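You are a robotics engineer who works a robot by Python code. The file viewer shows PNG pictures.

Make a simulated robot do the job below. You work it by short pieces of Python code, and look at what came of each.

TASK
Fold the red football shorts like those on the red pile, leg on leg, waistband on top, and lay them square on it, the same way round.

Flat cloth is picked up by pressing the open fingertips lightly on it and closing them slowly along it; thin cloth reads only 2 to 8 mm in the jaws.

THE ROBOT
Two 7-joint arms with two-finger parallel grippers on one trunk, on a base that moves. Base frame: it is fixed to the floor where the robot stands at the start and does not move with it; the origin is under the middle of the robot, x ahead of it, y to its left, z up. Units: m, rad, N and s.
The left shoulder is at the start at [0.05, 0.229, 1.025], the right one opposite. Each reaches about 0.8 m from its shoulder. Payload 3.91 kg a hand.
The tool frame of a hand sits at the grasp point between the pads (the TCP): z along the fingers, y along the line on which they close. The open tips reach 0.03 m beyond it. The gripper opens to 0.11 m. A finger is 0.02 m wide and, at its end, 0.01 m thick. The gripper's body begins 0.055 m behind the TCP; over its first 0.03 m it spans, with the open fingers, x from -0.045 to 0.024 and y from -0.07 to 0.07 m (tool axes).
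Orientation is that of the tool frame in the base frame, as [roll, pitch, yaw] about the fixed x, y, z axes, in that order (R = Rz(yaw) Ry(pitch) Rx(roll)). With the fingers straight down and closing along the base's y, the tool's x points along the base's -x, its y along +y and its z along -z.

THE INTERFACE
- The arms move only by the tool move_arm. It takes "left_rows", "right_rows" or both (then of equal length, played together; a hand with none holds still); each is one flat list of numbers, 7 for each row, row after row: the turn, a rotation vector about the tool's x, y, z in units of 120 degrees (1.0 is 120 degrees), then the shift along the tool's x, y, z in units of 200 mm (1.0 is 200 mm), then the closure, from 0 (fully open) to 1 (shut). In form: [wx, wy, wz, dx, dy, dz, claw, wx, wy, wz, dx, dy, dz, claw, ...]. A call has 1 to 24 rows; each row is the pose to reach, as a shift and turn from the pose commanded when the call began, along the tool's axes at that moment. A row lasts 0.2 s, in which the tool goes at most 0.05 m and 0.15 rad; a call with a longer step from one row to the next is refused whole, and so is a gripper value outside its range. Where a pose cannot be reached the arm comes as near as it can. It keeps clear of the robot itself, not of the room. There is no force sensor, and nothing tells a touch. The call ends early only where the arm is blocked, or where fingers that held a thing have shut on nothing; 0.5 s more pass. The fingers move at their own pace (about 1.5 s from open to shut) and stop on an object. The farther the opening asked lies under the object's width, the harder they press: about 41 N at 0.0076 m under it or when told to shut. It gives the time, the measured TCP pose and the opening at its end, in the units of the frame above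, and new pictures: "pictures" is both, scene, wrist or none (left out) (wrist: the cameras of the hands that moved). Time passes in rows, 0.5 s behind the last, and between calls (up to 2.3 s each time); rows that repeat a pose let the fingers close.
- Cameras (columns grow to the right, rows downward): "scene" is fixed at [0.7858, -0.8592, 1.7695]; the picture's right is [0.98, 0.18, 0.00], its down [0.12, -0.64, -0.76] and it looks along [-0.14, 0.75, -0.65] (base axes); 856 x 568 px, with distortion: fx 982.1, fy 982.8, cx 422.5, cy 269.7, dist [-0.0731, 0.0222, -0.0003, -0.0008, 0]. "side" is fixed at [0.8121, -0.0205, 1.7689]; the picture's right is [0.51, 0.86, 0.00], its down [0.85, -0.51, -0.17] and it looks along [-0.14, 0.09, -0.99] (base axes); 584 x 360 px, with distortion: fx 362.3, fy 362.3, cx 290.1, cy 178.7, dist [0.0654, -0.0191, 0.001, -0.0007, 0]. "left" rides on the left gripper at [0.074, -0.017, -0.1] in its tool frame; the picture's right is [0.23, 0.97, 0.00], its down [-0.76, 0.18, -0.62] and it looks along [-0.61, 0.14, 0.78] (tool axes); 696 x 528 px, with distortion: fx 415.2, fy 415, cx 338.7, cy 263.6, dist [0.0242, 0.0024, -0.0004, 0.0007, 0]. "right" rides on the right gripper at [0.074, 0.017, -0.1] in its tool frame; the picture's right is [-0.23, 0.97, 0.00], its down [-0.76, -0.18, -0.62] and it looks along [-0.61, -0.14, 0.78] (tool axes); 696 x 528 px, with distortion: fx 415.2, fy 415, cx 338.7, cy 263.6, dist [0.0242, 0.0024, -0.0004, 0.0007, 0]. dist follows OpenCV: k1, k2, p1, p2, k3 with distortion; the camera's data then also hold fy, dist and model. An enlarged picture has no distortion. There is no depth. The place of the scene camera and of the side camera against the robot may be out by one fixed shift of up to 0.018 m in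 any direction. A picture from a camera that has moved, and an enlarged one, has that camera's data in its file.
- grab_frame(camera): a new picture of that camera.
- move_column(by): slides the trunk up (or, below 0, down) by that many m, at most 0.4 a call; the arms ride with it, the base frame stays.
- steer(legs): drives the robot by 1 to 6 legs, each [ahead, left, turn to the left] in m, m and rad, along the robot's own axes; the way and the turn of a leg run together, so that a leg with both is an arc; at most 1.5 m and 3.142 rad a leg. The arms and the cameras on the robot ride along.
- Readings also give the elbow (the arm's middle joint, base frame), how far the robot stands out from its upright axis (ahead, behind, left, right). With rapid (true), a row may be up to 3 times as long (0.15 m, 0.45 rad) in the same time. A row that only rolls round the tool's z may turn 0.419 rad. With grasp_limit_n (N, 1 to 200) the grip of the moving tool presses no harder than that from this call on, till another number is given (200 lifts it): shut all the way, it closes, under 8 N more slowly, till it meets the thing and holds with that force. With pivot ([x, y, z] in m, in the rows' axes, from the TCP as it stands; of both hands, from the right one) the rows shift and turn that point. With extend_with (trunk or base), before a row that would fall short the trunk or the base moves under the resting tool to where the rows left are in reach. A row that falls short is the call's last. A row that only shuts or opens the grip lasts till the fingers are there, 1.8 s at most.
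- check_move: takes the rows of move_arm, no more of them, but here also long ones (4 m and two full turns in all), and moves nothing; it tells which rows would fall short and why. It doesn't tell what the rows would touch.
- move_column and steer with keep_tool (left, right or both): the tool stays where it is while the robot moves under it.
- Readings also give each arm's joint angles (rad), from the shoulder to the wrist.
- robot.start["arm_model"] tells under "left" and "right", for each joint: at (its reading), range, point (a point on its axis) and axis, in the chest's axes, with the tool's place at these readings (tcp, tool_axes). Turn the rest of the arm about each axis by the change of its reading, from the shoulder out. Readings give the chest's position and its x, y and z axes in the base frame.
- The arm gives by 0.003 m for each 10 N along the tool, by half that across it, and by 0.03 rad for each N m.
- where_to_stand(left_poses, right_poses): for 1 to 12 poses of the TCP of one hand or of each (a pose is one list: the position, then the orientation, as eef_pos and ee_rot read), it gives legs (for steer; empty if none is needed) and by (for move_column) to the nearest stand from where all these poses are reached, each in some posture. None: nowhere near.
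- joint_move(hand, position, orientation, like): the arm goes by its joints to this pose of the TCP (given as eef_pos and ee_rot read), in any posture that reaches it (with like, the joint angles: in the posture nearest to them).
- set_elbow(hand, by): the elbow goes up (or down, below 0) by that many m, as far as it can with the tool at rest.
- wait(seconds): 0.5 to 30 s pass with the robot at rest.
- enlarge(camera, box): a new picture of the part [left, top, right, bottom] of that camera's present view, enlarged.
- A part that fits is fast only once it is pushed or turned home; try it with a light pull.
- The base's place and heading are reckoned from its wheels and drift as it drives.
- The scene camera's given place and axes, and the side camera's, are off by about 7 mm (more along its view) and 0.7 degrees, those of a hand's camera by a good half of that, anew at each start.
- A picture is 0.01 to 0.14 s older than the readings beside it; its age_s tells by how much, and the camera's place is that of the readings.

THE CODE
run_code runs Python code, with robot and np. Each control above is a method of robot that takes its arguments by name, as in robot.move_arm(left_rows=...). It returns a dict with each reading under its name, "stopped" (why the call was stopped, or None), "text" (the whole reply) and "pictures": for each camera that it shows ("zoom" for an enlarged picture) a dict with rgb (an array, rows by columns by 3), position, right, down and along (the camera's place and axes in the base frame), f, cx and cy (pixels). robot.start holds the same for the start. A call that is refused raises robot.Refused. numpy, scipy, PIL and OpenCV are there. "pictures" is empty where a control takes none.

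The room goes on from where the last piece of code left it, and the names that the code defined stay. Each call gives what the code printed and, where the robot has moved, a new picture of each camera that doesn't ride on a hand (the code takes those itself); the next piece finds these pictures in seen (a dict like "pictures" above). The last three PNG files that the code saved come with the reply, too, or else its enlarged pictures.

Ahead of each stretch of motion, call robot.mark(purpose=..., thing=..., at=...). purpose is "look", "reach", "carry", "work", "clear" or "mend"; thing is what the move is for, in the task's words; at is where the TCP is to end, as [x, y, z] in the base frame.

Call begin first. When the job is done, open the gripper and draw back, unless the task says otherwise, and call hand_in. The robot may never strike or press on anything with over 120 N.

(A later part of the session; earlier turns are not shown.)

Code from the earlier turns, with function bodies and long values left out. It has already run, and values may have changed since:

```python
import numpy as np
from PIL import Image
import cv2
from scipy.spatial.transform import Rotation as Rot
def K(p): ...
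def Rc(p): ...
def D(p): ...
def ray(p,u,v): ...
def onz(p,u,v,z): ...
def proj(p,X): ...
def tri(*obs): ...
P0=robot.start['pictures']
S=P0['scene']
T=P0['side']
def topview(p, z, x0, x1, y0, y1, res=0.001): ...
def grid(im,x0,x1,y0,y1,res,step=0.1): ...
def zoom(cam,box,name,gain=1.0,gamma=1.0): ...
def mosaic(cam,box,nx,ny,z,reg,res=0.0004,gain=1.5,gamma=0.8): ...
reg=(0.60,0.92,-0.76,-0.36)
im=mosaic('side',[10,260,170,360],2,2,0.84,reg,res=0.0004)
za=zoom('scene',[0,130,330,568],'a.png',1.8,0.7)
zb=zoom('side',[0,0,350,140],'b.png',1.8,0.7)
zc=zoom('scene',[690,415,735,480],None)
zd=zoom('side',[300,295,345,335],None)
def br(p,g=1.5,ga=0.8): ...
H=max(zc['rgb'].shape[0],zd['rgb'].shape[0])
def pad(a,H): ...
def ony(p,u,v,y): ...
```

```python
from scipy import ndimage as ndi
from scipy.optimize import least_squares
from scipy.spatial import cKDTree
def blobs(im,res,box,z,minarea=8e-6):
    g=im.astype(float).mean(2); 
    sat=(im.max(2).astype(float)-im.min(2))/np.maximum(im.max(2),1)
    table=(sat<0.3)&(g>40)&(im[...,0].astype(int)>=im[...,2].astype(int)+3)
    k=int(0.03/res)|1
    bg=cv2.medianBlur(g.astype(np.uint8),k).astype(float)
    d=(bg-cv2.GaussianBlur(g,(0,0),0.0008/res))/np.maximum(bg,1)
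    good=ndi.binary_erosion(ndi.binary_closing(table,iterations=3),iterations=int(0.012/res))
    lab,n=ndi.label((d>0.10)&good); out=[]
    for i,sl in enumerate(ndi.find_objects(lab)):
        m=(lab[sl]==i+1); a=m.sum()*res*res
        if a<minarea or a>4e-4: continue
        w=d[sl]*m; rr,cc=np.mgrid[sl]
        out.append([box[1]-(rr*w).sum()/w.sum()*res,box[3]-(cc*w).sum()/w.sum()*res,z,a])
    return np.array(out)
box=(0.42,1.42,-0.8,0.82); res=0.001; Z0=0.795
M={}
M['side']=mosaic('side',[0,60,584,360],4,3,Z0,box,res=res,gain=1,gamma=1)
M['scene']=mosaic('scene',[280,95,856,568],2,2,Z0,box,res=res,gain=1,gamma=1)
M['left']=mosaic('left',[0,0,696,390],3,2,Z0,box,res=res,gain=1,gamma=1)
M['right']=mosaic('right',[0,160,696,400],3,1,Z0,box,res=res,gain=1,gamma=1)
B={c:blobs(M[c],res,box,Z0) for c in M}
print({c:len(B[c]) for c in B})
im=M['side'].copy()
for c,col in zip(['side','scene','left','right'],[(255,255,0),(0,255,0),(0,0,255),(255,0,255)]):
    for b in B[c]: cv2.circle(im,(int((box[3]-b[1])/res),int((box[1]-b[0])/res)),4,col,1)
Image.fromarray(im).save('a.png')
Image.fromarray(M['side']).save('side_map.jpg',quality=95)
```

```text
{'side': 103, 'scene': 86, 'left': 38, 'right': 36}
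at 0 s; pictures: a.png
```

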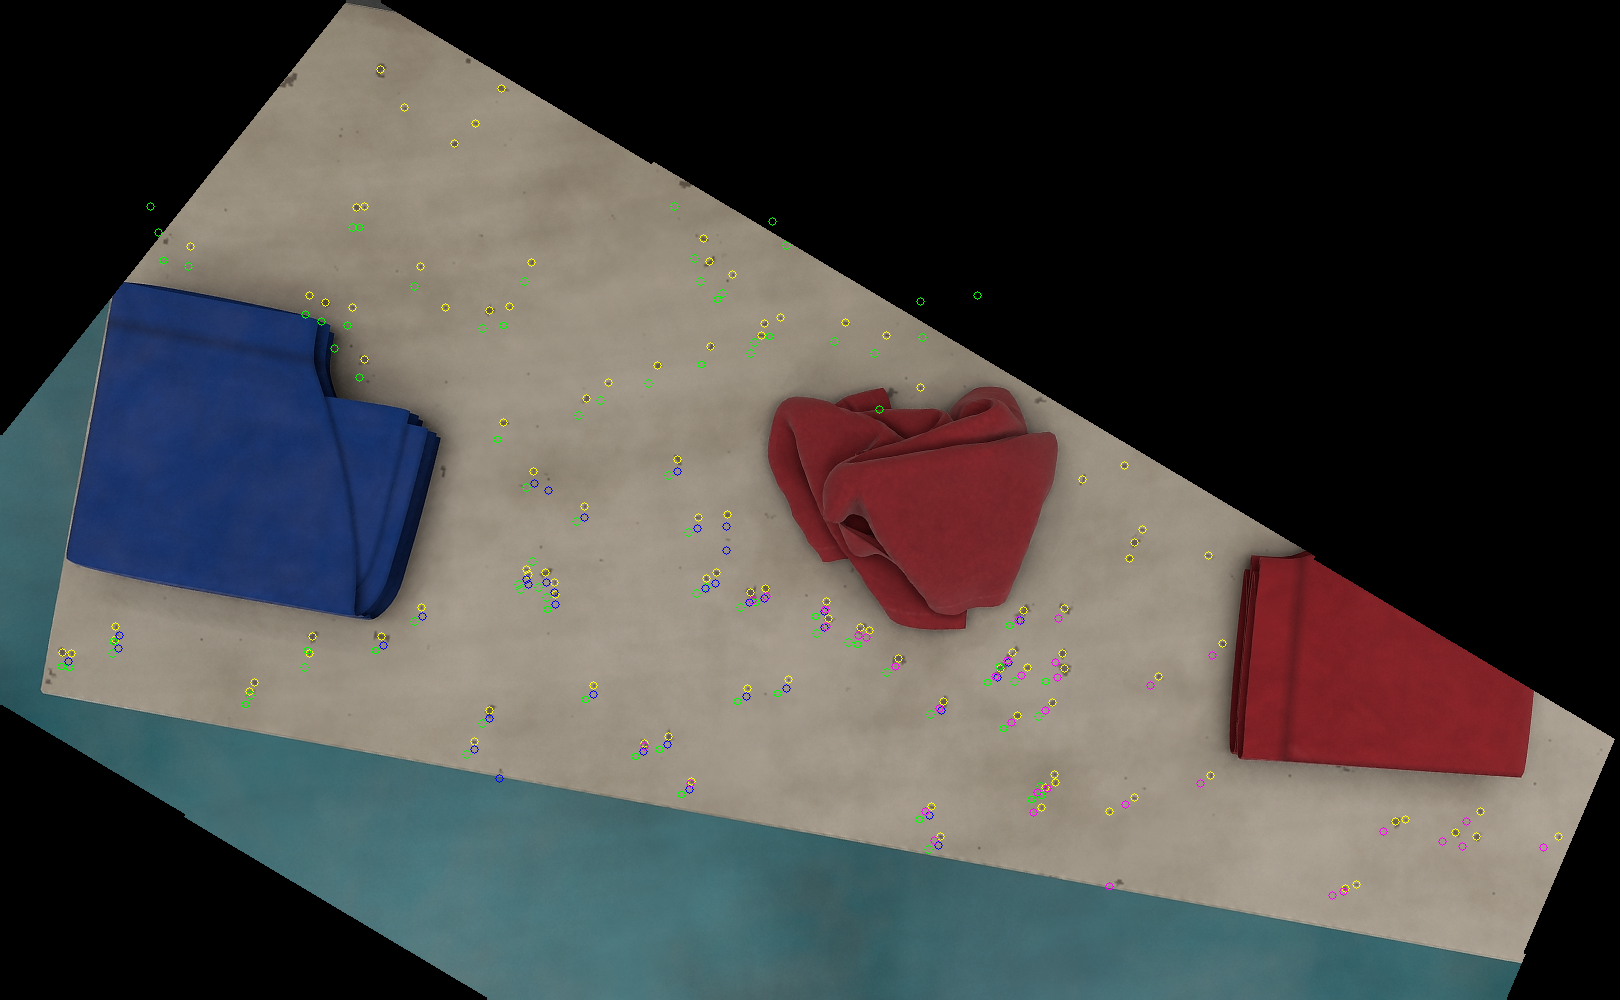

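```python
def match(A,Bb,init):
    # A -> Bb with ICP (affine then homography)
    H=np.eye(3);H[:2,2]=init; t=cKDTree(Bb[:,:2])
    for it,th in enumerate([0.008,0.007,0.006,0.005,0.004,0.003,0.0025,0.002]):
        q=np.c_[A[:,:2],np.ones(len(A))]@H.T; q=q[:,:2]/q[:,2:]
        d,j=t.query(q); ok=d<th
        if it<3:
            X=np.linalg.lstsq(np.c_[A[ok,:2],np.ones(ok.sum())],Bb[j[ok],:2],rcond=None)[0]; H=np.vstack([X.T,[0,0,1]])
        else: H=cv2.findHomography(A[ok,:2],Bb[j[ok],:2],0)[0]
    return np.where(ok)[0],j[ok],d[ok]
OBS=[]
for c,init in [('scene',(0.015,-0.008)),('left',(0.009,0.0)),('right',(0.008,-0.007))]:
    i,j,d=match(B[c],B['side'],init); print(c,len(i),d.mean())
    for a,b in zip(i,j): OBS.append((c,b,B[c][a,:3]))
ids=sorted({b for c,b,x in OBS})
for b in ids: OBS.append(('side',b,B['side'][b,:3]))
def corr(p,x):
    q=dict(p); R=Rot.from_rotvec(x[3:]).as_matrix()
    q['position']=np.array(p['position'])+x[:3]
    for k in ['right','down','along']: q[k]=R@np.array(p[k])
    return q
cams=['scene','side','left','right']; idx={b:k for k,b in enumerate(ids)}
OB={c:(np.array([idx[b] for cc,b,x in OBS if cc==c]),proj(P0[c],np.array([x for cc,b,x in OBS if cc==c]))) for c in cams}
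def resid(v,extra=()):
    z=v[24]; sh=v[25:28]; X=np.c_[v[28:].reshape(-1,2),np.full(len(ids),z)]; r=[]
    for k,c in enumerate(cams):
        x=v[6*k:6*k+6]; q=corr(P0[c],x)
        r.append(((proj(q,X[OB[c][0]])-OB[c][1])/(0.5 if c=='scene' else 0.25)).ravel())
        if k<2: r.append((x[:3]-sh)/0.005); r.append(x[3:]/0.008)
        else: r.append(x[:3]/0.003); r.append(x[3:]/0.005)
        for cc,Xp,uv in extra:
            if cc==c: r.append(((proj(q,Xp)[0]-uv)/(3.0 if c=='scene' else 1.5)))
    r.append(sh/0.009)
    return np.concatenate(r)
v0=np.r_[np.zeros(24),Z0,np.zeros(3),B['side'][ids,:2].ravel()]
sol=least_squares(resid,v0,loss='soft_l1'); v=sol.x
print(v[:24].reshape(4,6),v[24:28],np.abs(sol.fun).mean())
cov=np.linalg.inv(sol.jac.T@sol.jac); print('sz',np.sqrt(cov[24,24]))
CAL={c:v[6*k:6*k+6] for k,c in enumerate(cams)}
def Rof(r): return Rot.from_euler('xyz',r).as_matrix()
def tips(st,h):
    R=Rof(st[h+'_ee_rot']); p=np.array(st[h+'_eef_pos']); w=st[h+'_grip_width']/2
    return np.array([p+R@np.array([sx*0.01,sy*(w+t),0.03]) for sy in(-1,1) for t in (0,0.01) for sx in (-1,1)])
def cz(p,cam): return corr(p,CAL[cam])
def show_tips(cam,box,st):
    p=zoom(cam,box,None); im=br(p,1.8,0.7).copy()
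    for h in ['left','right']:
        for q,col in [(p,(255,0,0)),(cz(p,cam),(0,160,0))]:
            for u in proj(q,tips(st,h)): cv2.circle(im,(int(u[0]),int(u[1])),2,col,-1)
    return im
Image.fromarray(np.vstack([show_tips('scene',[70,190,250,320],robot.start),show_tips('scene',[290,30,440,130],robot.start)])).save('a.png')
Image.fromarray(np.vstack([show_tips('side',[10,10,150,110],robot.start),show_tips('side',[240,0,350,70],robot.start)])).save('b.png')
```

```text
scene 72 0.00015922453387145588
left 35 0.00036823643949593566
right 35 0.00018017130285188365
[[ 0.0012  0.0037 -0.0041  0.0006  0.0002 -0.0041]
 [-0.0048  0.0046 -0.0153  0.0006  0.0059 -0.0043]
 [ 0.0029  0.0003 -0.0018  0.0014 -0.0068 -0.0024]
 [-0.0025 -0.0007  0.0031  0.002  -0.0068  0.0082]] [ 0.8035 -0.0015  0.0036 -0.0071] 0.1730224934277862
sz 0.004388551149316485
at 0 s; pictures: a.png, b.png
```

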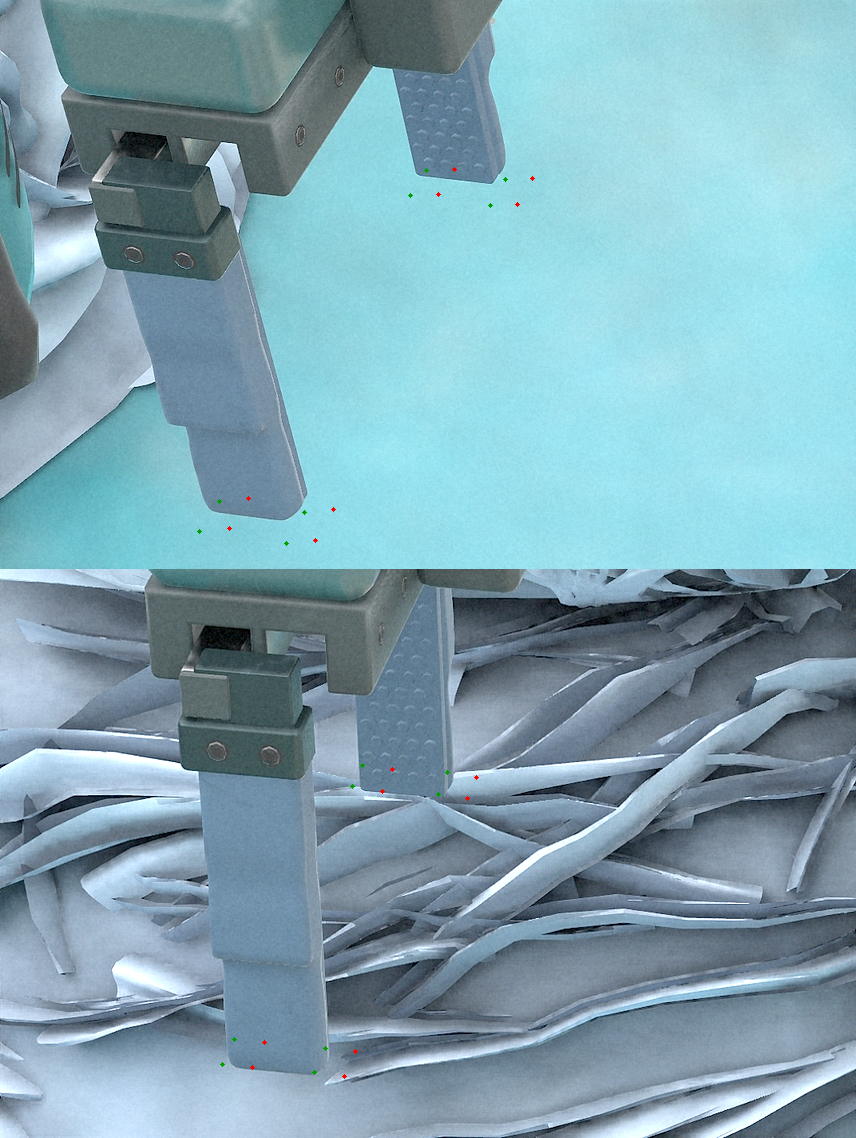

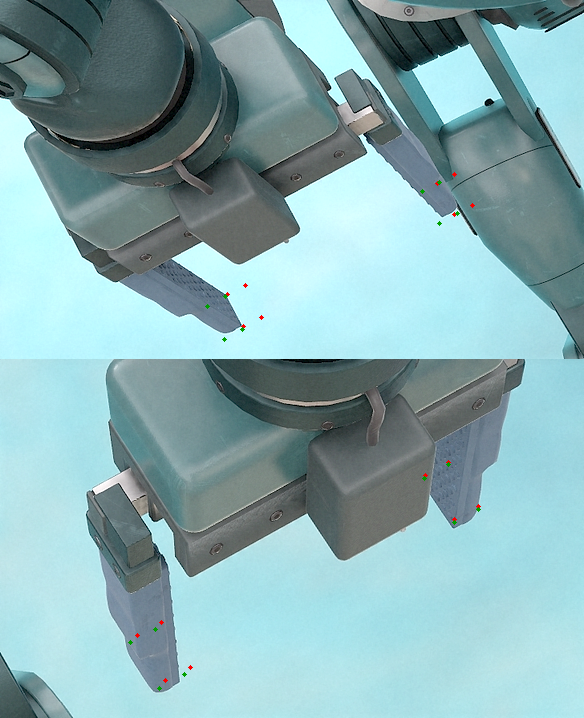

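```python
ZT=0.8035
Sc=cz(S,'scene');Tc=cz(T,'side')
zc_,zd_=cz(zc,'scene'),cz(zd,'side')
print('corner A',tri((zc_,518,422),(zd_,1131-856,272)))
print('dark line end',tri((zc_,418,177),(zd_,1230-856,160)))
print('ridge end',tri((zc_,345,95),(zd_,1244-856,127)))
za_,zb_=cz(za,'scene'),cz(zb,'side')
print('chest strip bottom',tri((za_,125,190),(zb_,263,22)))
print('knee',tri((za_,305,385),(zb_,410,145)))
# table edge
E=np.array([onz(Tc,u,v_,ZT) for u,v_ in [(520,68),(0,255)]]); print(E)
box=(0.42,1.42,-0.8,0.82)
def mosaic(cam,box,nx,ny,z,reg,res=0.0004,gain=1.5,gamma=0.8):
    l,t,r_,b=box; w=(r_-l)/nx; h=(b-t)/ny; acc=None
    for i in range(nx):
        for j in range(ny):
            W,H=(584,360) if cam=='side' else ((856,568) if cam=='scene' else (696,528))
            p=zoom(cam,[max(0,l+i*w-3),max(0,t+j*h-3),min(W,l+(i+1)*w+3),min(H,t+(j+1)*h+3)],None)
            if cam in('side','scene'): p=cz(p,cam)
            im=topview(p,z,*reg,res=res).astype(float)
            q=dict(p); q['rgb']=np.full_like(p['rgb'],255); m=topview(q,z,*reg,res=res)[...,:1].astype(float)/255
            m=cv2.erode((m>0.99).astype(np.uint8),np.ones((5,5)))[...,None].astype(float)
            if acc is None: acc=im*m; ms=m
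            else: acc+=im*m; ms=ms+m
    im=acc/np.maximum(ms,1e-6)/255
    return (np.clip(im*gain,0,1)**gamma*255).astype(np.uint8)
MAP=mosaic('side',[0,60,584,360],4,3,ZT,box,res=0.001,gain=1,gamma=1)
MAP2=mosaic('scene',[280,95,856,568],2,2,ZT,box,res=0.001,gain=1,gamma=1)
pts=[]
for c in range(80,1480,40):
    col=MAP[:,c].astype(int); t=(col[:,0]-col[:,2]); rr=np.where((t[:-3]>5)&(t[3:]<-10))[0]
    if len(rr): pts.append([box[1]-(rr[-1]+1)*0.001,box[3]-c*0.001])
pts=np.array(pts); a,b=np.polyfit(pts[:,1],pts[:,0],1); print(a,b,np.degrees(np.arctan(a)),np.abs(pts[:,0]-a*pts[:,1]-b).max())
TH=-np.arctan(a); U=np.array([np.cos(TH),np.sin(TH),0]); V=np.array([-np.sin(TH),np.cos(TH),0]); O=np.array([b,0,0]); Zv=np.array([0,0,1.])
def W(u,v,z=0): return O+u*U+v*V+Zv*z
def UV(X): X=np.array(X,float); return np.array([(X-O)@U,(X-O)@V,X[...,2]]).T
SP=np.vstack([blobs(MAP,0.001,box,ZT),blobs(MAP2,0.001,box,ZT)])
print('robot',UV([0,0,0]))
for nm,(u,v_) in {'red waist near':(130,271),'red fold near':(18,326),'red waist far':(156,346)}.items(): print(nm,UV(onz(Tc,u,v_,0.835)))
print('blue',UV(onz(Tc,452,218,0.82)),UV(onz(Tc,433,152,0.82)))
```

```text
corner A (array([ 1.0142, -0.0564,  0.8145]), [0.0001, 0.0001])
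dark line end (array([ 1.0018, -0.0184,  0.82  ]), [0.0008, 0.0008])
ridge end (array([ 0.9928, -0.0107,  0.8272]), [0.0031, 0.0031])
chest strip bottom (array([0.1564, 0.0023, 0.9324]), [0.0006, 0.0006])
knee (array([0.2223, 0.1506, 0.471 ]), [0.001, 0.001])
[[ 0.7255  0.7648  0.8035]
 [ 0.4566 -0.6495  0.8035]]
0.18740196078431387 0.5790415966386556 10.614228720481387 0.0006593837535011637
robot [-0.5691 -0.1067  0.    ]
red waist near [ 0.1537 -0.3635  0.835 ]
red fold near [ 0.1808 -0.634   0.835 ]
red waist far [ 0.3389 -0.3521  0.835 ]
blue [0.3122 0.4302 0.82  ] [0.1385 0.4571 0.82  ]
at 0 s; pictures: 074_zoom.png, 075_zoom.png, 076_zoom.png
```

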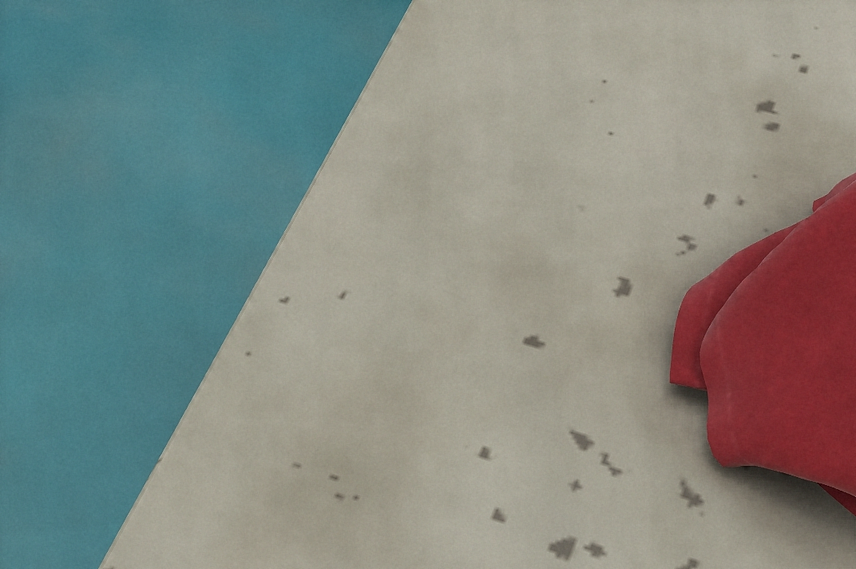

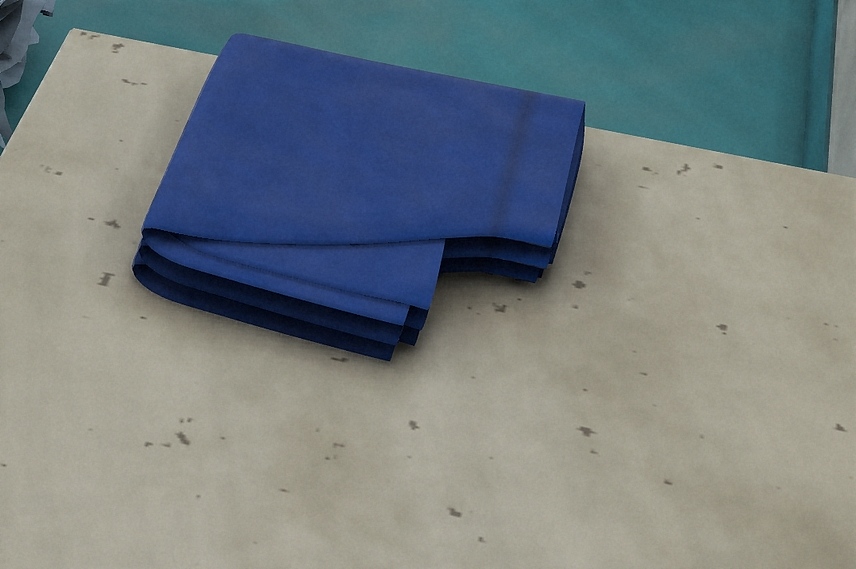

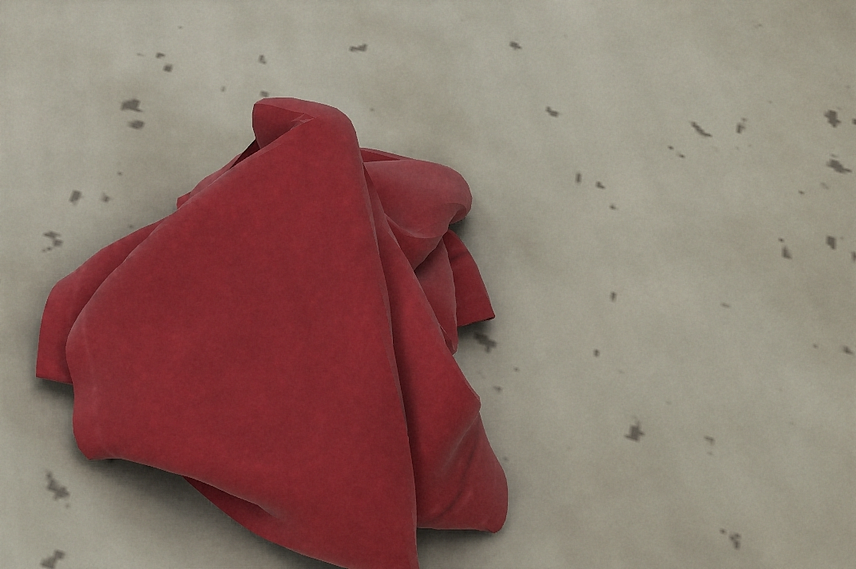

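```python
Lc=cz(P0['left'],'left');Rc_=cz(P0['right'],'right')
print('right foot',UV(onz(Rc_,133,58,0.0)),'left foot',UV(onz(Lc,503,105,0.0)))
def onu(p,u,v_,uu):
    o,d=ray(p,u,v_); return o+d*(uu-(o-O)@U)/(d@U)
print(UV(onu(Rc_,0,143,0.05)),UV(onu(Rc_,110,88,0.06)),UV(onu(Lc,650,250,0.05)))
print('right end',UV(onz(Rc_,0,365,ZT)),UV(onz(Rc_,22,392,ZT)))
print('hip', [UV(onz(cz(S,'scene'),30,308,z)) for z in (0.7,0.75,0.8)])
print('hip bracket',tri((za_,78,228),(zb_,352,-5)),'thigh',tri((za_,141,274),(zb_,366,24)))
zoom('right',[0,300,160,440],'a.png',1.3,0.8)
AM=robot.start['arm_model']
def fk(h,q,full=False):
    m=AM[h]; R=np.eye(3); t=np.zeros(3); pts=[];ax=[]
    for i in range(7):
        p=np.array(m['point'][i]); a=np.array(m['axis'][i]); a=a/np.linalg.norm(a)
        pts.append(R@p+t); ax.append(R@a)
        Ri=Rot.from_rotvec(a*(q[i]-m['at'][i])).as_matrix()
        t=t+R@(p-Ri@p); R=R@Ri
    P=R@np.array(m['tcp'])+t; Rt=R@np.array(m['tool_axes']).T
    return (P,Rt,np.array(pts),np.array(ax)) if full else (P,Rt)
def ik(h,P,Rt,q0,it=60):
    q=np.array(q0,float); rg=np.array(AM[h]['range']); lo=rg[:,0]+0.03; hi=rg[:,1]-0.03; lo[3]=0.25
    for k in range(it):
        p,R,pts,ax=fk(h,q,True); e=np.r_[P-p,0.3*Rot.from_matrix(Rt@R.T).as_rotvec()]
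        if np.linalg.norm(e)<2e-4: break
        J=np.vstack([np.cross(ax,p-pts).T,0.3*ax.T]); free=np.ones(7,bool)
        for _ in range(3):
            Jf=J*free; dq=Jf.T@np.linalg.solve(Jf@Jf.T+1e-4*np.eye(6),e)
            bad=((q<=lo)&(dq<0))|((q>=hi)&(dq>0))
            if not bad.any(): break
            free&=~bad
        q=np.clip(q+dq*min(1,0.25/max(1e-9,np.abs(dq).max())),lo,hi)
    return q,np.linalg.norm(e)
for h in AM:
    print(h,fk(h,np.zeros(7),True)[2],fk(h,np.zeros(7))[0])
```

```text
right foot [ 0.0216 -0.7804  0.    ] left foot [0.0154 0.7526 0.    ]
[ 0.05   -0.8389  0.5136] [ 0.06   -0.8     0.1396] [0.05   0.9259 0.5842]
right end [ 0.3275 -0.8082  0.8035] [ 0.4068 -0.8113  0.8035]
hip [array([-0.6372,  0.0437,  0.7   ]), array([-0.5903,  0.004 ,  0.75  ]), array([-0.5434, -0.0357,  0.8   ])]
hip bracket (array([-0.0452,  0.1859,  0.6641]), [0.0209, 0.0209]) thigh (array([0.0056, 0.1879, 0.6027]), [0.0011, 0.0011])
left [[ 0.05    0.1646  0.    ]
 [ 0.05    0.229   0.    ]
 [ 0.0499  0.229  -0.093 ]
 [ 0.0699  0.2291 -0.31  ]
 [ 0.0499  0.2291 -0.406 ]
 [ 0.0498  0.2291 -0.61  ]
 [ 0.0498  0.2291 -0.665 ]] [ 0.0498  0.2292 -0.8   ]
right [[ 0.05   -0.1646  0.    ]
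 [ 0.05   -0.229   0.    ]
 [ 0.05   -0.229  -0.093 ]
 [ 0.07   -0.229  -0.31  ]
 [ 0.05   -0.229  -0.4059]
 [ 0.05   -0.2291 -0.61  ]
 [ 0.05   -0.229  -0.665 ]] [ 0.0501 -0.229  -0.8   ]
at 0 s; pictures: a.png
```

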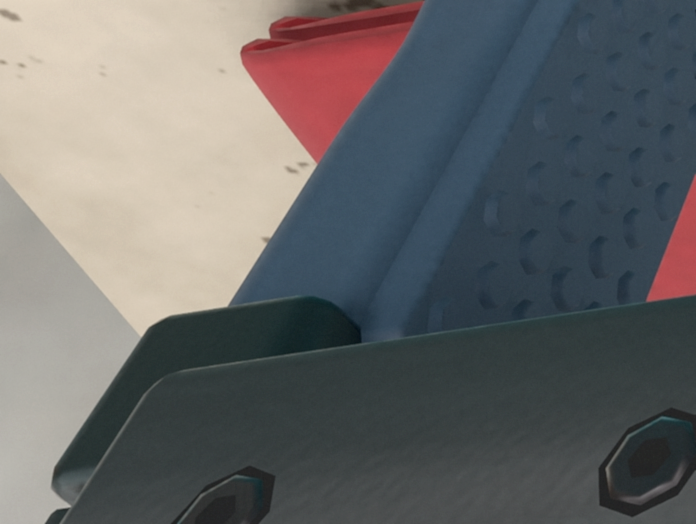

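```python
ST=dict(robot.start)
def upd(r):
    global ST
    for k,v_ in r.items():
        if k not in('pictures',): ST[k]=v_
    return r
def base(): return np.array(ST['robot x, y, heading'],float)
def leg_to(u,v_,hd_deg,frm=None):
    b=base() if frm is None else frm; X=W(u,v_); th=TH+np.radians(hd_deg)-b[2]
    c,s=np.cos(b[2]),np.sin(b[2]); d=np.array([[c,s],[-s,c]])@(X[:2]-b[:2])
    Vm=np.eye(2) if abs(th)<1e-4 else np.array([[np.sin(th),-(1-np.cos(th))],[1-np.cos(th),np.sin(th)]])/th
    a=np.linalg.solve(Vm,d); return [float(a[0]),float(a[1]),float(th)]
def brief(r=None):
    r=r or ST; b=base()
    print('t',ST['time'],'stopped',ST.get('stopped'),'base uv',UV([b[0],b[1],0])[:2],'hd %.1f'%np.degrees(b[2]-TH),'chest z',ST['chest position'][2])
    for h in('left','right'): print(' ',h,'uvz',UV(ST[h+'_eef_pos']),'rot',ST[h+'_ee_rot'],'w',ST[h+'_grip_width'],'q',ST[h+'_joint angles'])
A=np.array([1.0142,-0.0564,0.8145])
lg=leg_to(-0.165,0.08,0); print(lg)
robot.mark(purpose='reach',thing='red football shorts',at=[1.0,-0.04,0.84])
r=upd(robot.steer(legs=[lg])); print(r['text']); brief()
```

```text
[0.41794257746017344, 0.15071213085990715, -0.18325323873214508]
time: 2.7
left_eef_pos: [0.9349, 0.1874, 1.1726]
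left_ee_rot: [3.14, 0.0, 2.948]
left_grip_width: 0.11
left_joint angles: [2.499, 0.225, -2.335, 0.869, -0.621, 1.861, -2.716]
left_elbow: [0.698, 0.342, 1.2609]
right_eef_pos: [0.7413, -0.1338, 1.158]
right_ee_rot: [-3.14, -0.002, 2.942]
right_grip_width: 0.11
right_joint angles: [2.698, 0.559, -2.094, 1.543, -0.675, 1.796, -2.311]
right_elbow: [0.502, -0.2952, 1.2659]
trunk travel left (down, up): [-0.245, 0.258]
robot x, y, heading: [0.4027, 0.1124, -0.195]
stands out: [0.55, 0.3, 0.36, 0.45]
chest position: [0.4028, 0.1111, 1.0248]
chest axes: [[0.9807, -0.1955, 0.0004], [0.1955, 0.9807, 0.0001], [-0.0004, 0.0, 1.0]]
t 2.7 stopped None base uv [-0.194  0.078] hd -0.6 chest z 1.0248
  left uvz [0.3153 0.2497 1.1726] rot [3.14, 0.0, 2.948] w 0.11 q [2.499, 0.225, -2.335, 0.869, -0.621, 1.861, -2.716]
  right uvz [ 0.1841 -0.1016  1.158 ] rot [-3.14, -0.002, 2.942] w 0.11 q [2.698, 0.559, -2.094, 1.543, -0.675, 1.796, -2.311]
at 3 s; pictures: scene, side
```

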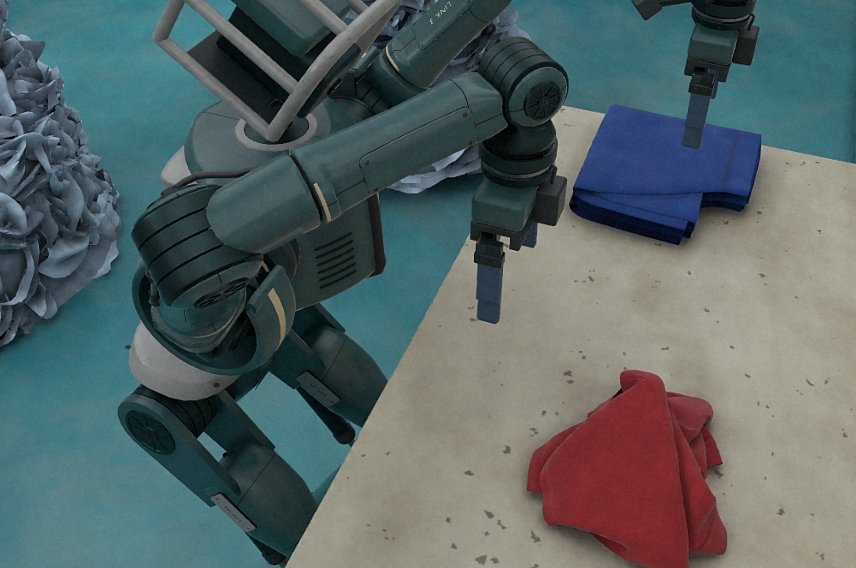

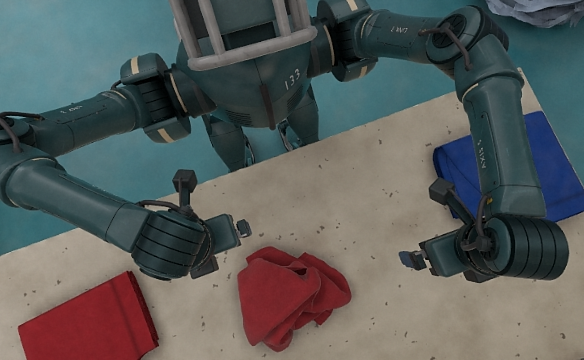

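```python
def uniq(P):
    t=cKDTree(P[:,:2]); keep=np.ones(len(P),bool)
    for i,j in sorted(t.query_pairs(0.002)):
        if keep[i] and keep[j]: P[i,:2]=(P[i,:2]+P[j,:2])/2; keep[j]=False
    return P[keep]
SP=uniq(SP.copy())
BOX=(0.42,1.42,-0.85,0.82)
def locate(p,pre=None,verbose=True,rng=0.04,res=0.001):
    q=p if pre is None else pre(p)
    im=topview(q,ZT,*BOX,res=res); b=blobs(im,res,BOX,ZT)
    if len(b)<4: print('few blobs',len(b)); return None
    b=b[np.linalg.norm(b[:,:3]-q['position'],axis=1)<0.8]
    t=cKDTree(SP[:,:2]); best=(-1,None); c=b[:,:2].mean(0)
    for th in np.arange(-0.04,0.041,0.01):
        for sc in (0.98,1,1.02):
            R=sc*np.array([[np.cos(th),-np.sin(th)],[np.sin(th),np.cos(th)]]); bb=(b[:,:2]-c)@R.T+c
            dd=(SP[None,:,:2]-bb[:,None]).reshape(-1,2); dd=dd[np.abs(dd).max(1)<rng]
            if len(dd)==0: continue
            n=np.array([len(x) for x in cKDTree(dd).query_ball_point(dd,0.003)]); k=n.argmax()
            if n[k]>best[0]: best=(n[k],bb+dd[k])
    uv=proj(q,b[:,:3]); cur=best[1]; x=np.zeros(6)
    for thr in (0.005,0.004,0.003,0.002):
        d,j=t.query(cur); ok=d<thr
        if ok.sum()<4: print('no match'); return None
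        f=lambda x: np.r_[((proj(corr(q,x),SP[j[ok],:3])-uv[ok])/0.7).ravel(),x[:2]/0.03,x[2]/0.006,x[3:5]/0.008,x[5]/0.03]
        s=least_squares(f,x,loss='soft_l1'); x=s.x; qq=corr(q,x)
        cur=np.array([onz(qq,*u_,ZT)[:2] for u_ in uv])
    sd=np.sqrt(np.diag(np.linalg.inv(s.jac.T@s.jac)))
    if verbose: print('n',ok.sum(),'of',len(b),'err mm %.2f'%(1000*d[ok].mean()),'x',x,'sd',sd)
    return qq,x
G={}
for c in('left','right'):
    p=robot.grab_frame(camera=c)['pictures'][c]; G[c]=p; Image.fromarray(p['rgb']).save(c+'.png')
    locate(p)
Image.fromarray(np.vstack([show_tips('scene',[440,200,600,330],ST),show_tips('scene',[620,50,780,160],ST)])).save('a.png')
```

```text
n 31 of 53 err mm 0.32 x [ 0.0012  0.002  -0.002   0.0007 -0.0069 -0.0019] sd [0.0016 0.001  0.0011 0.0017 0.0034 0.0009]
n 31 of 45 err mm 0.27 x [-0.0045  0.0027  0.0033 -0.0001 -0.0073  0.0084] sd [0.0011 0.0012 0.0006 0.0022 0.0024 0.0008]
at 3 s; pictures: left.png, right.png, a.png
```

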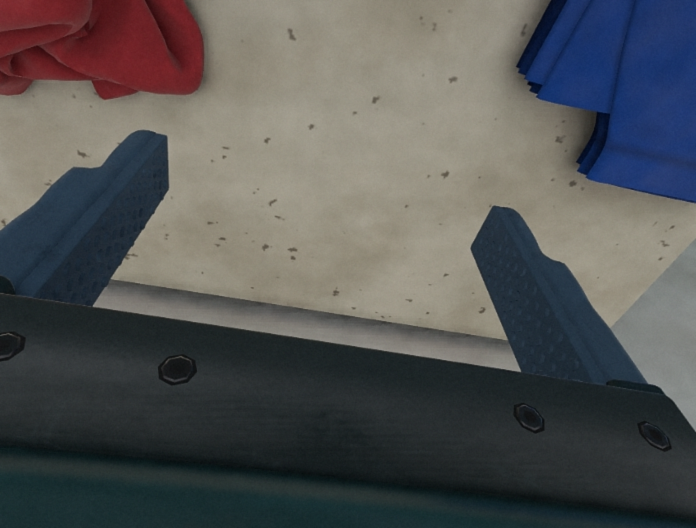

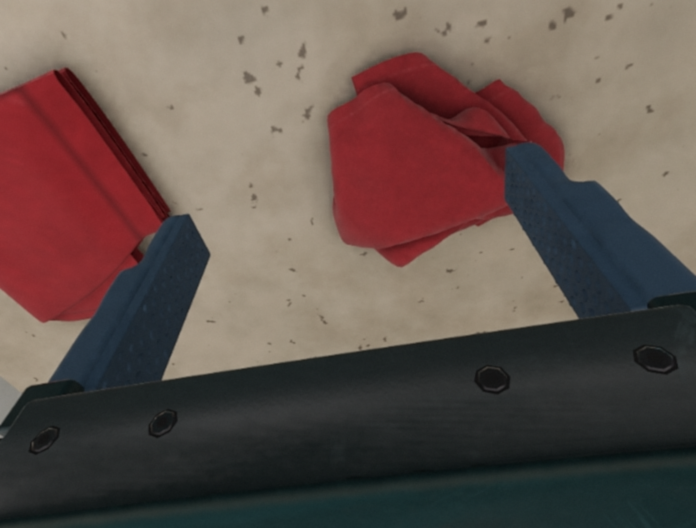

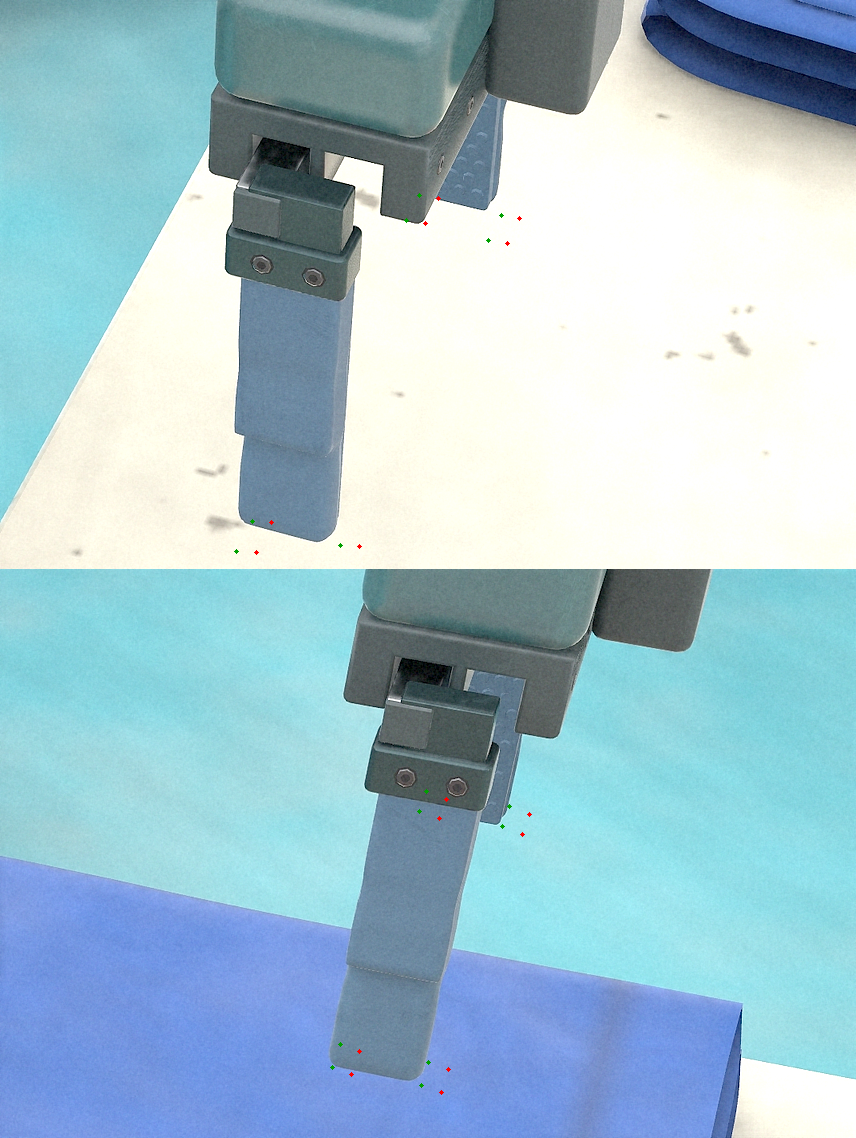

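```python
xl=locate(G['left'],verbose=False)[1]; xr=locate(G['right'],verbose=False)[1]
zl=corr(zoom('left',[60,20,215,135],'a.png',1.6,0.8),xl)
zr=corr(zoom('right',[0,55,200,340],'b.png',1.4,0.8),xr)
zd=cz(zoom('side',[285,285,365,340],'c.png',1.6,0.8),'side')
print(proj(zl,A),proj(zd,A))
PILE_R=dict(zr)
```

```text
[[197.4838 360.2229]] [[262.7115 263.3065]]
at 3 s; pictures: a.png, b.png, c.png
```

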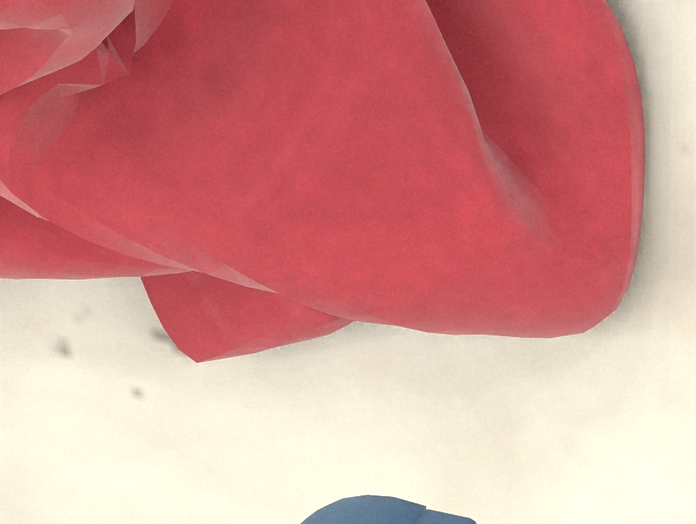

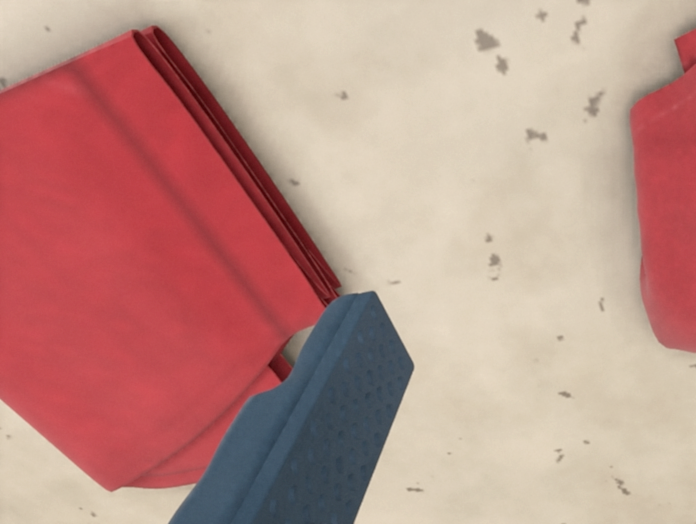

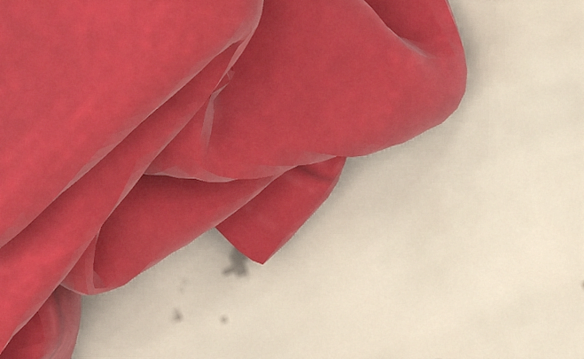

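```python
from scipy.interpolate import PchipInterpolator
from scipy.spatial.transform import RotationSpline, Slerp
def pose(h): return np.array(ST[h+'_eef_pos'],float),Rof(ST[h+'_ee_rot'])
CMD={h:[*pose(h),0.0] for h in('left','right')}
def resync(hs=('left','right')):
    for h in hs: CMD[h][0],CMD[h][1]=pose(h)
def unit(a): a=np.array(a,float); return a/np.linalg.norm(a)
def T3(a): return a[0]*U+a[1]*V+a[2]*Zv
def ori(z,x):
    z=unit(z); x=np.array(x,float); x=unit(x-z*(x@z)); return np.array([x,np.cross(z,x),z]).T
def oriT(cam_deg,tilt_deg=0,toward_deg=0):
    # table frame: camera side azimuth; fingers tilted from straight down toward an azimuth
    a=np.radians(cam_deg); b=np.radians(toward_deg)
    R=ori(-Zv,T3([np.cos(a),np.sin(a),0])); ax=np.cross(-Zv,T3([np.cos(b),np.sin(b),0]))
    return Rot.from_rotvec(ax*np.radians(tilt_deg)).as_matrix()@R
def claw(w): return float(np.clip(1-w/0.11,0,1))
def ang(R1,R2): return np.linalg.norm(Rot.from_matrix(R1.T@R2).as_rotvec())
def plan(way,vmax=0.042,wmax=0.13,ease=1.5,start=None):
    # way: {hand:[(pos,R,claw),...]} equal lengths
    hs=list(way); K_={h:[tuple((start or CMD)[h])]+list(way[h]) for h in hs}; n=len(K_[hs[0]])
    dt=[max(max(np.linalg.norm(K_[h][i+1][0]-K_[h][i][0])/vmax,ang(K_[h][i][1],K_[h][i+1][1])/wmax,abs(K_[h][i+1][2]-K_[h][i][2])/0.13,0.3) for h in hs) for i in range(n-1)]
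    t=np.r_[0,np.cumsum(dt)]; N=int(np.ceil(t[-1]+ease))
    while True:
        s=np.linspace(0,N,2001); e=min(ease,N/2); vv=np.clip(np.minimum(s,N-s)/max(e,1e-6),0,1); cs=np.r_[0,np.cumsum((vv[1:]+vv[:-1])/2)]
        ts=np.clip(np.interp(np.arange(1,N+1),s,cs/cs[-1]*t[-1]),0,t[-1]); out={}; ok=True
        for h in hs:
            P=PchipInterpolator(t,np.array([k[0] for k in K_[h]]))(ts); Rr=Slerp(t,Rot.from_matrix(np.array([k[1] for k in K_[h]])))(ts).as_matrix(); C=np.interp(ts,t,[k[2] for k in K_[h]])
            out[h]=list(zip(P,Rr,C)); seq=[K_[h][0]]+out[h]
            if any(np.linalg.norm(a[0]-b[0])>0.0485 or ang(a[1],b[1])>0.146 for a,b in zip(seq,seq[1:])): ok=False
        if ok: return out
        N+=1
def rows(seq,frm):
    p0,R0=frm[0],frm[1]; o=[]
    for p,R,c in seq: o+=list(Rot.from_matrix(R0.T@R).as_rotvec()/np.radians(120))+list(R0.T@(p-p0)/0.2)+[float(np.clip(c,0,1))]
    return [float(x) for x in o]
def check(tr):
    n=len(next(iter(tr.values()))); ix=sorted(set(np.linspace(0,n-1,min(n,24)).round().astype(int)))
    r=robot.check_move(**{h+'_rows':rows([tr[h][i] for i in ix],CMD[h]) for h in tr}); print(n,'rows:',r['text']); return r
def run(tr,**kw):
    n=len(next(iter(tr.values()))); k=int(np.ceil(n/24)); cuts=np.linspace(0,n,k+1).round().astype(int)
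    for a,b in zip(cuts,cuts[1:]):
        r=upd(robot.move_arm(**{h+'_rows':rows(tr[h][a:b],CMD[h]) for h in tr},**kw))
        for h in tr: CMD[h]=list(tr[h][b-1])
        err={h:(round(float(np.linalg.norm(pose(h)[0]-CMD[h][0])),4),round(float(ang(pose(h)[1],CMD[h][1])),3)) for h in tr}
        if r['stopped'] or max(e[0] for e in err.values())>0.015:
            print('STOP',r['stopped'],err); print(r['text']); resync(tuple(tr)); break
    print('err',err); brief(); return r
def chest(): return np.array(ST['chest position'],float),np.array(ST['chest axes'],float).T
def sim(tr,ch=None,q0=None,verbose=True):
    c,Rch=ch or chest(); res={}
    for h in tr:
        q=np.array((q0 or {}).get(h,ST[h+'_joint angles']),float); qs=[];es=[]
        for p,R,_ in tr[h]:
            q,e=ik(h,Rch.T@(p-c),Rch.T@R,q); qs.append(q); es.append(e)
        res[h]=np.array(qs)
        if verbose: print(h,'max err %.4f'%max(es),'end err %.4f'%es[-1],'q end',q.round(2))
    return res
print(chest())
GA=np.array([1.003,-0.038,ZT+0.03])
RA=oriT(20,5,20)
pre=GA+np.array([0.018,0.004,0.065])
p0=CMD['right'][0]
trA=plan({'right':[(p0*0.45+pre*0.55+Zv*0.03,oriT(100,2,20),claw(0.075)),(pre,RA,claw(0.046))]})
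sim(trA); check(trA)
trB=plan({'right':[(p0*0.45+pre*0.55+Zv*0.03,oriT(100,2,20),claw(0.075)),(pre,RA,claw(0.046)),(GA,RA,0.6),(W(0.38,0.03,1.05),oriT(-30,20,10),1),(W(0.3,0.03,1.3),oriT(-80,50,10),1)]})
sim(trB); check(trB)
print(pose('right')[1][:,0]@U,pose('right')[1][:,0]@V)
```

```text
(array([0.4028, 0.1111, 1.0248]), array([[ 0.9807,  0.1955, -0.0004],
       [-0.1955,  0.9807,  0.    ],
       [ 0.0004,  0.0001,  1.    ]]))
right max err 0.0001 end err 0.0001 q end [ 1.84 -0.24 -2.54  0.37 -0.53  1.43  0.07]
23 rows: every row is in reach
right max err 0.0163 end err 0.0163 q end [ 2.94 -0.01 -2.54  1.1  -0.43  1.07  1.99]
40 rows: right hand would fall short: row 17, 18, 19, 20, 21, 22, 23, 24 (row 17: joint 7 at its end (1 is at the shoulder); short by 0.026 m and 2.391 rad; another posture of the arm reaches the last pose; with extend_with the robot looks for a place from which the rows are in reach)
-0.9998951925586691 0.014338894775939312
at 3 s; pictures: scene, side
```

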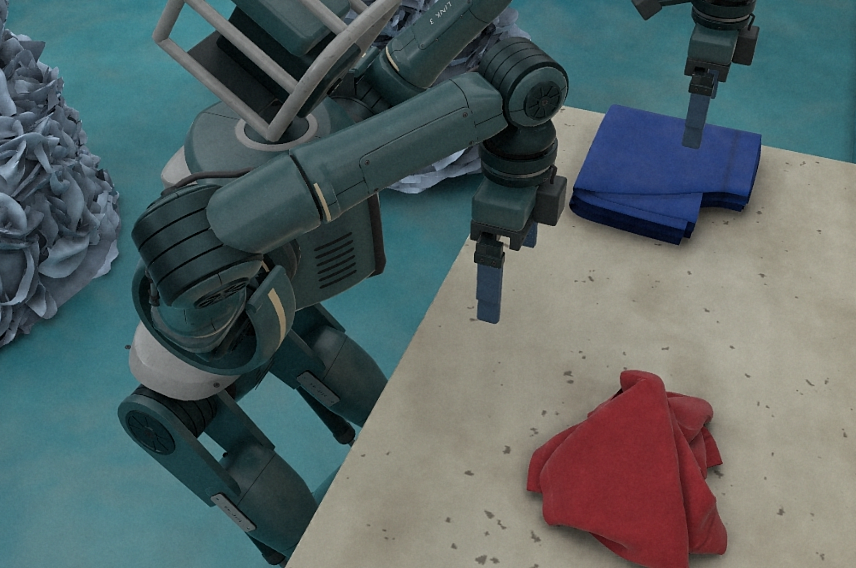

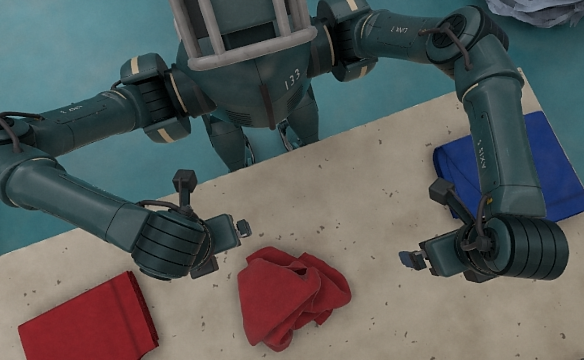

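```python
def rows(seq,frm):
    p0,R0=frm[0],frm[1]; o=[]; last=np.zeros(3)
    for p,R,c in seq:
        w=Rot.from_matrix(R0.T@R).as_rotvec(); a=np.linalg.norm(w)
        if a>1e-6:
            w2=w*(a-2*np.pi)/a
            if np.linalg.norm(w2-last)<np.linalg.norm(w-last): w=w2
        last=w
        o+=list(w/np.radians(120))+list(R0.T@(p-p0)/0.2)+[float(np.clip(c,0,1))]
    return [float(x) for x in o]
check(trB)
robot.mark(purpose='reach',thing='waistband corner of the red football shorts',at=[float(x) for x in GA])
r=run(trA,pictures='wrist')
p=r['pictures']['right']; Image.fromarray(p['rgb']).save('a.png'); lo=locate(p)
```

```text
40 rows: every row is in reach
err {'right': (0.0004, 0.002)}
t 7.9 stopped None base uv [-0.1936  0.0782] hd -0.6 chest z 1.0246
  left uvz [0.3163 0.2501 1.1722] rot [3.14, 0.0, 2.948] w 0.11 q [2.499, 0.225, -2.335, 0.867, -0.621, 1.861, -2.716]
  right uvz [0.4409 0.0483 0.8986] rot [3.141, -0.089, 0.164] w 0.0462 q [1.794, -0.182, -2.161, 0.391, -0.922, 1.464, 0.138]
n 5 of 5 err mm 0.08 x [-0.0001  0.0054  0.0048  0.0033  0.002   0.0058] sd [0.0009 0.0016 0.0009 0.007  0.0043 0.0016]
at 8 s; pictures: scene, side, a.png
```

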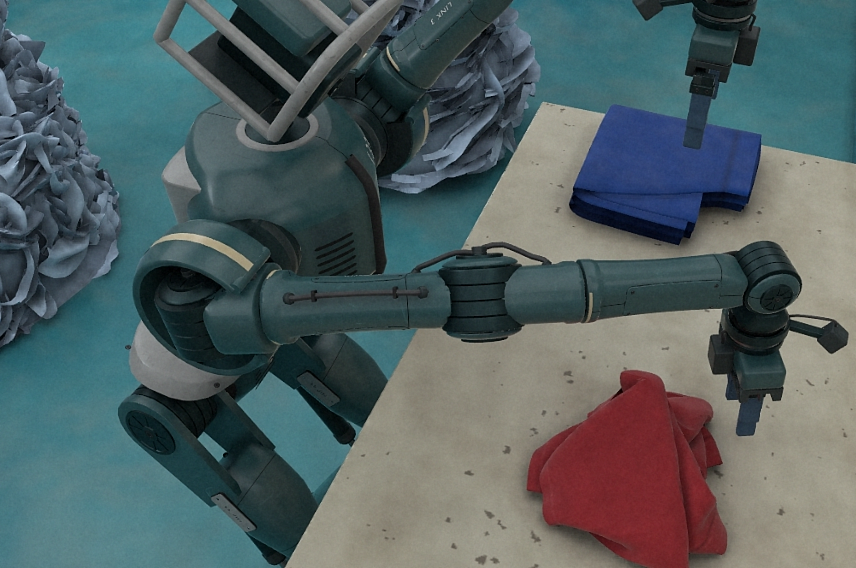

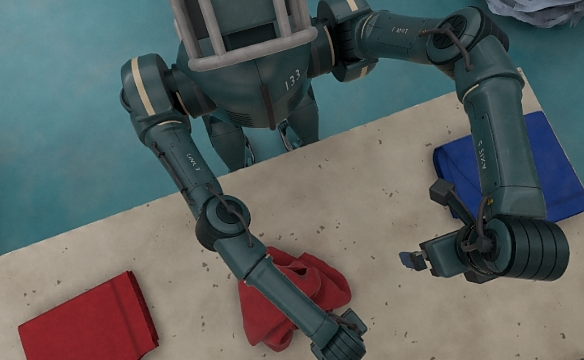

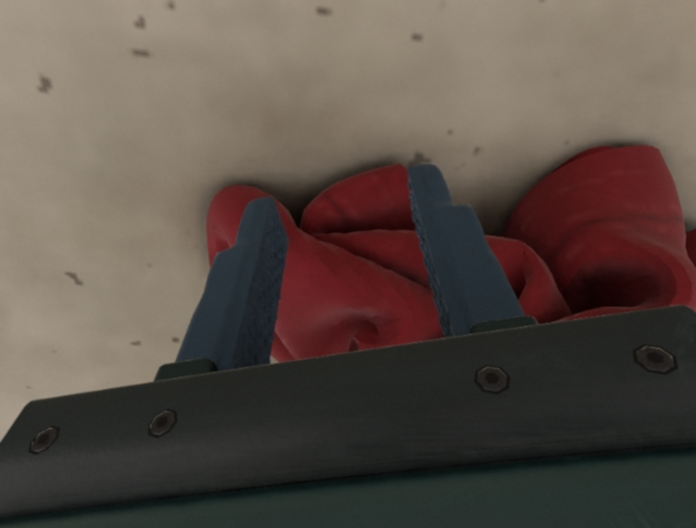

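```python
xw=lo[1]
z1=corr(zoom('right',[235,130,465,305],'a.png',2.0,0.7),xw)
z2=corr(zoom('right',[480,130,696,330],'b.png',2.0,0.7),xw)
Image.fromarray(show_tips('scene',[680,370,800,480],ST)).save('c.png')
q=dict(z1); raw=zoom('right',[235,130,465,305],None)
print(proj(raw,tips(ST,'right')).round(0)); print('A',proj(z1,A))
```

```text
[[161. 319.]
 [110. 183.]
 [ 87. 334.]
 [ 30. 200.]
 [523. 249.]
 [501. 100.]
 [605. 233.]
 [590.  81.]]
A [[506.1453 104.522 ]]
at 8 s; pictures: a.png, b.png, c.png
```

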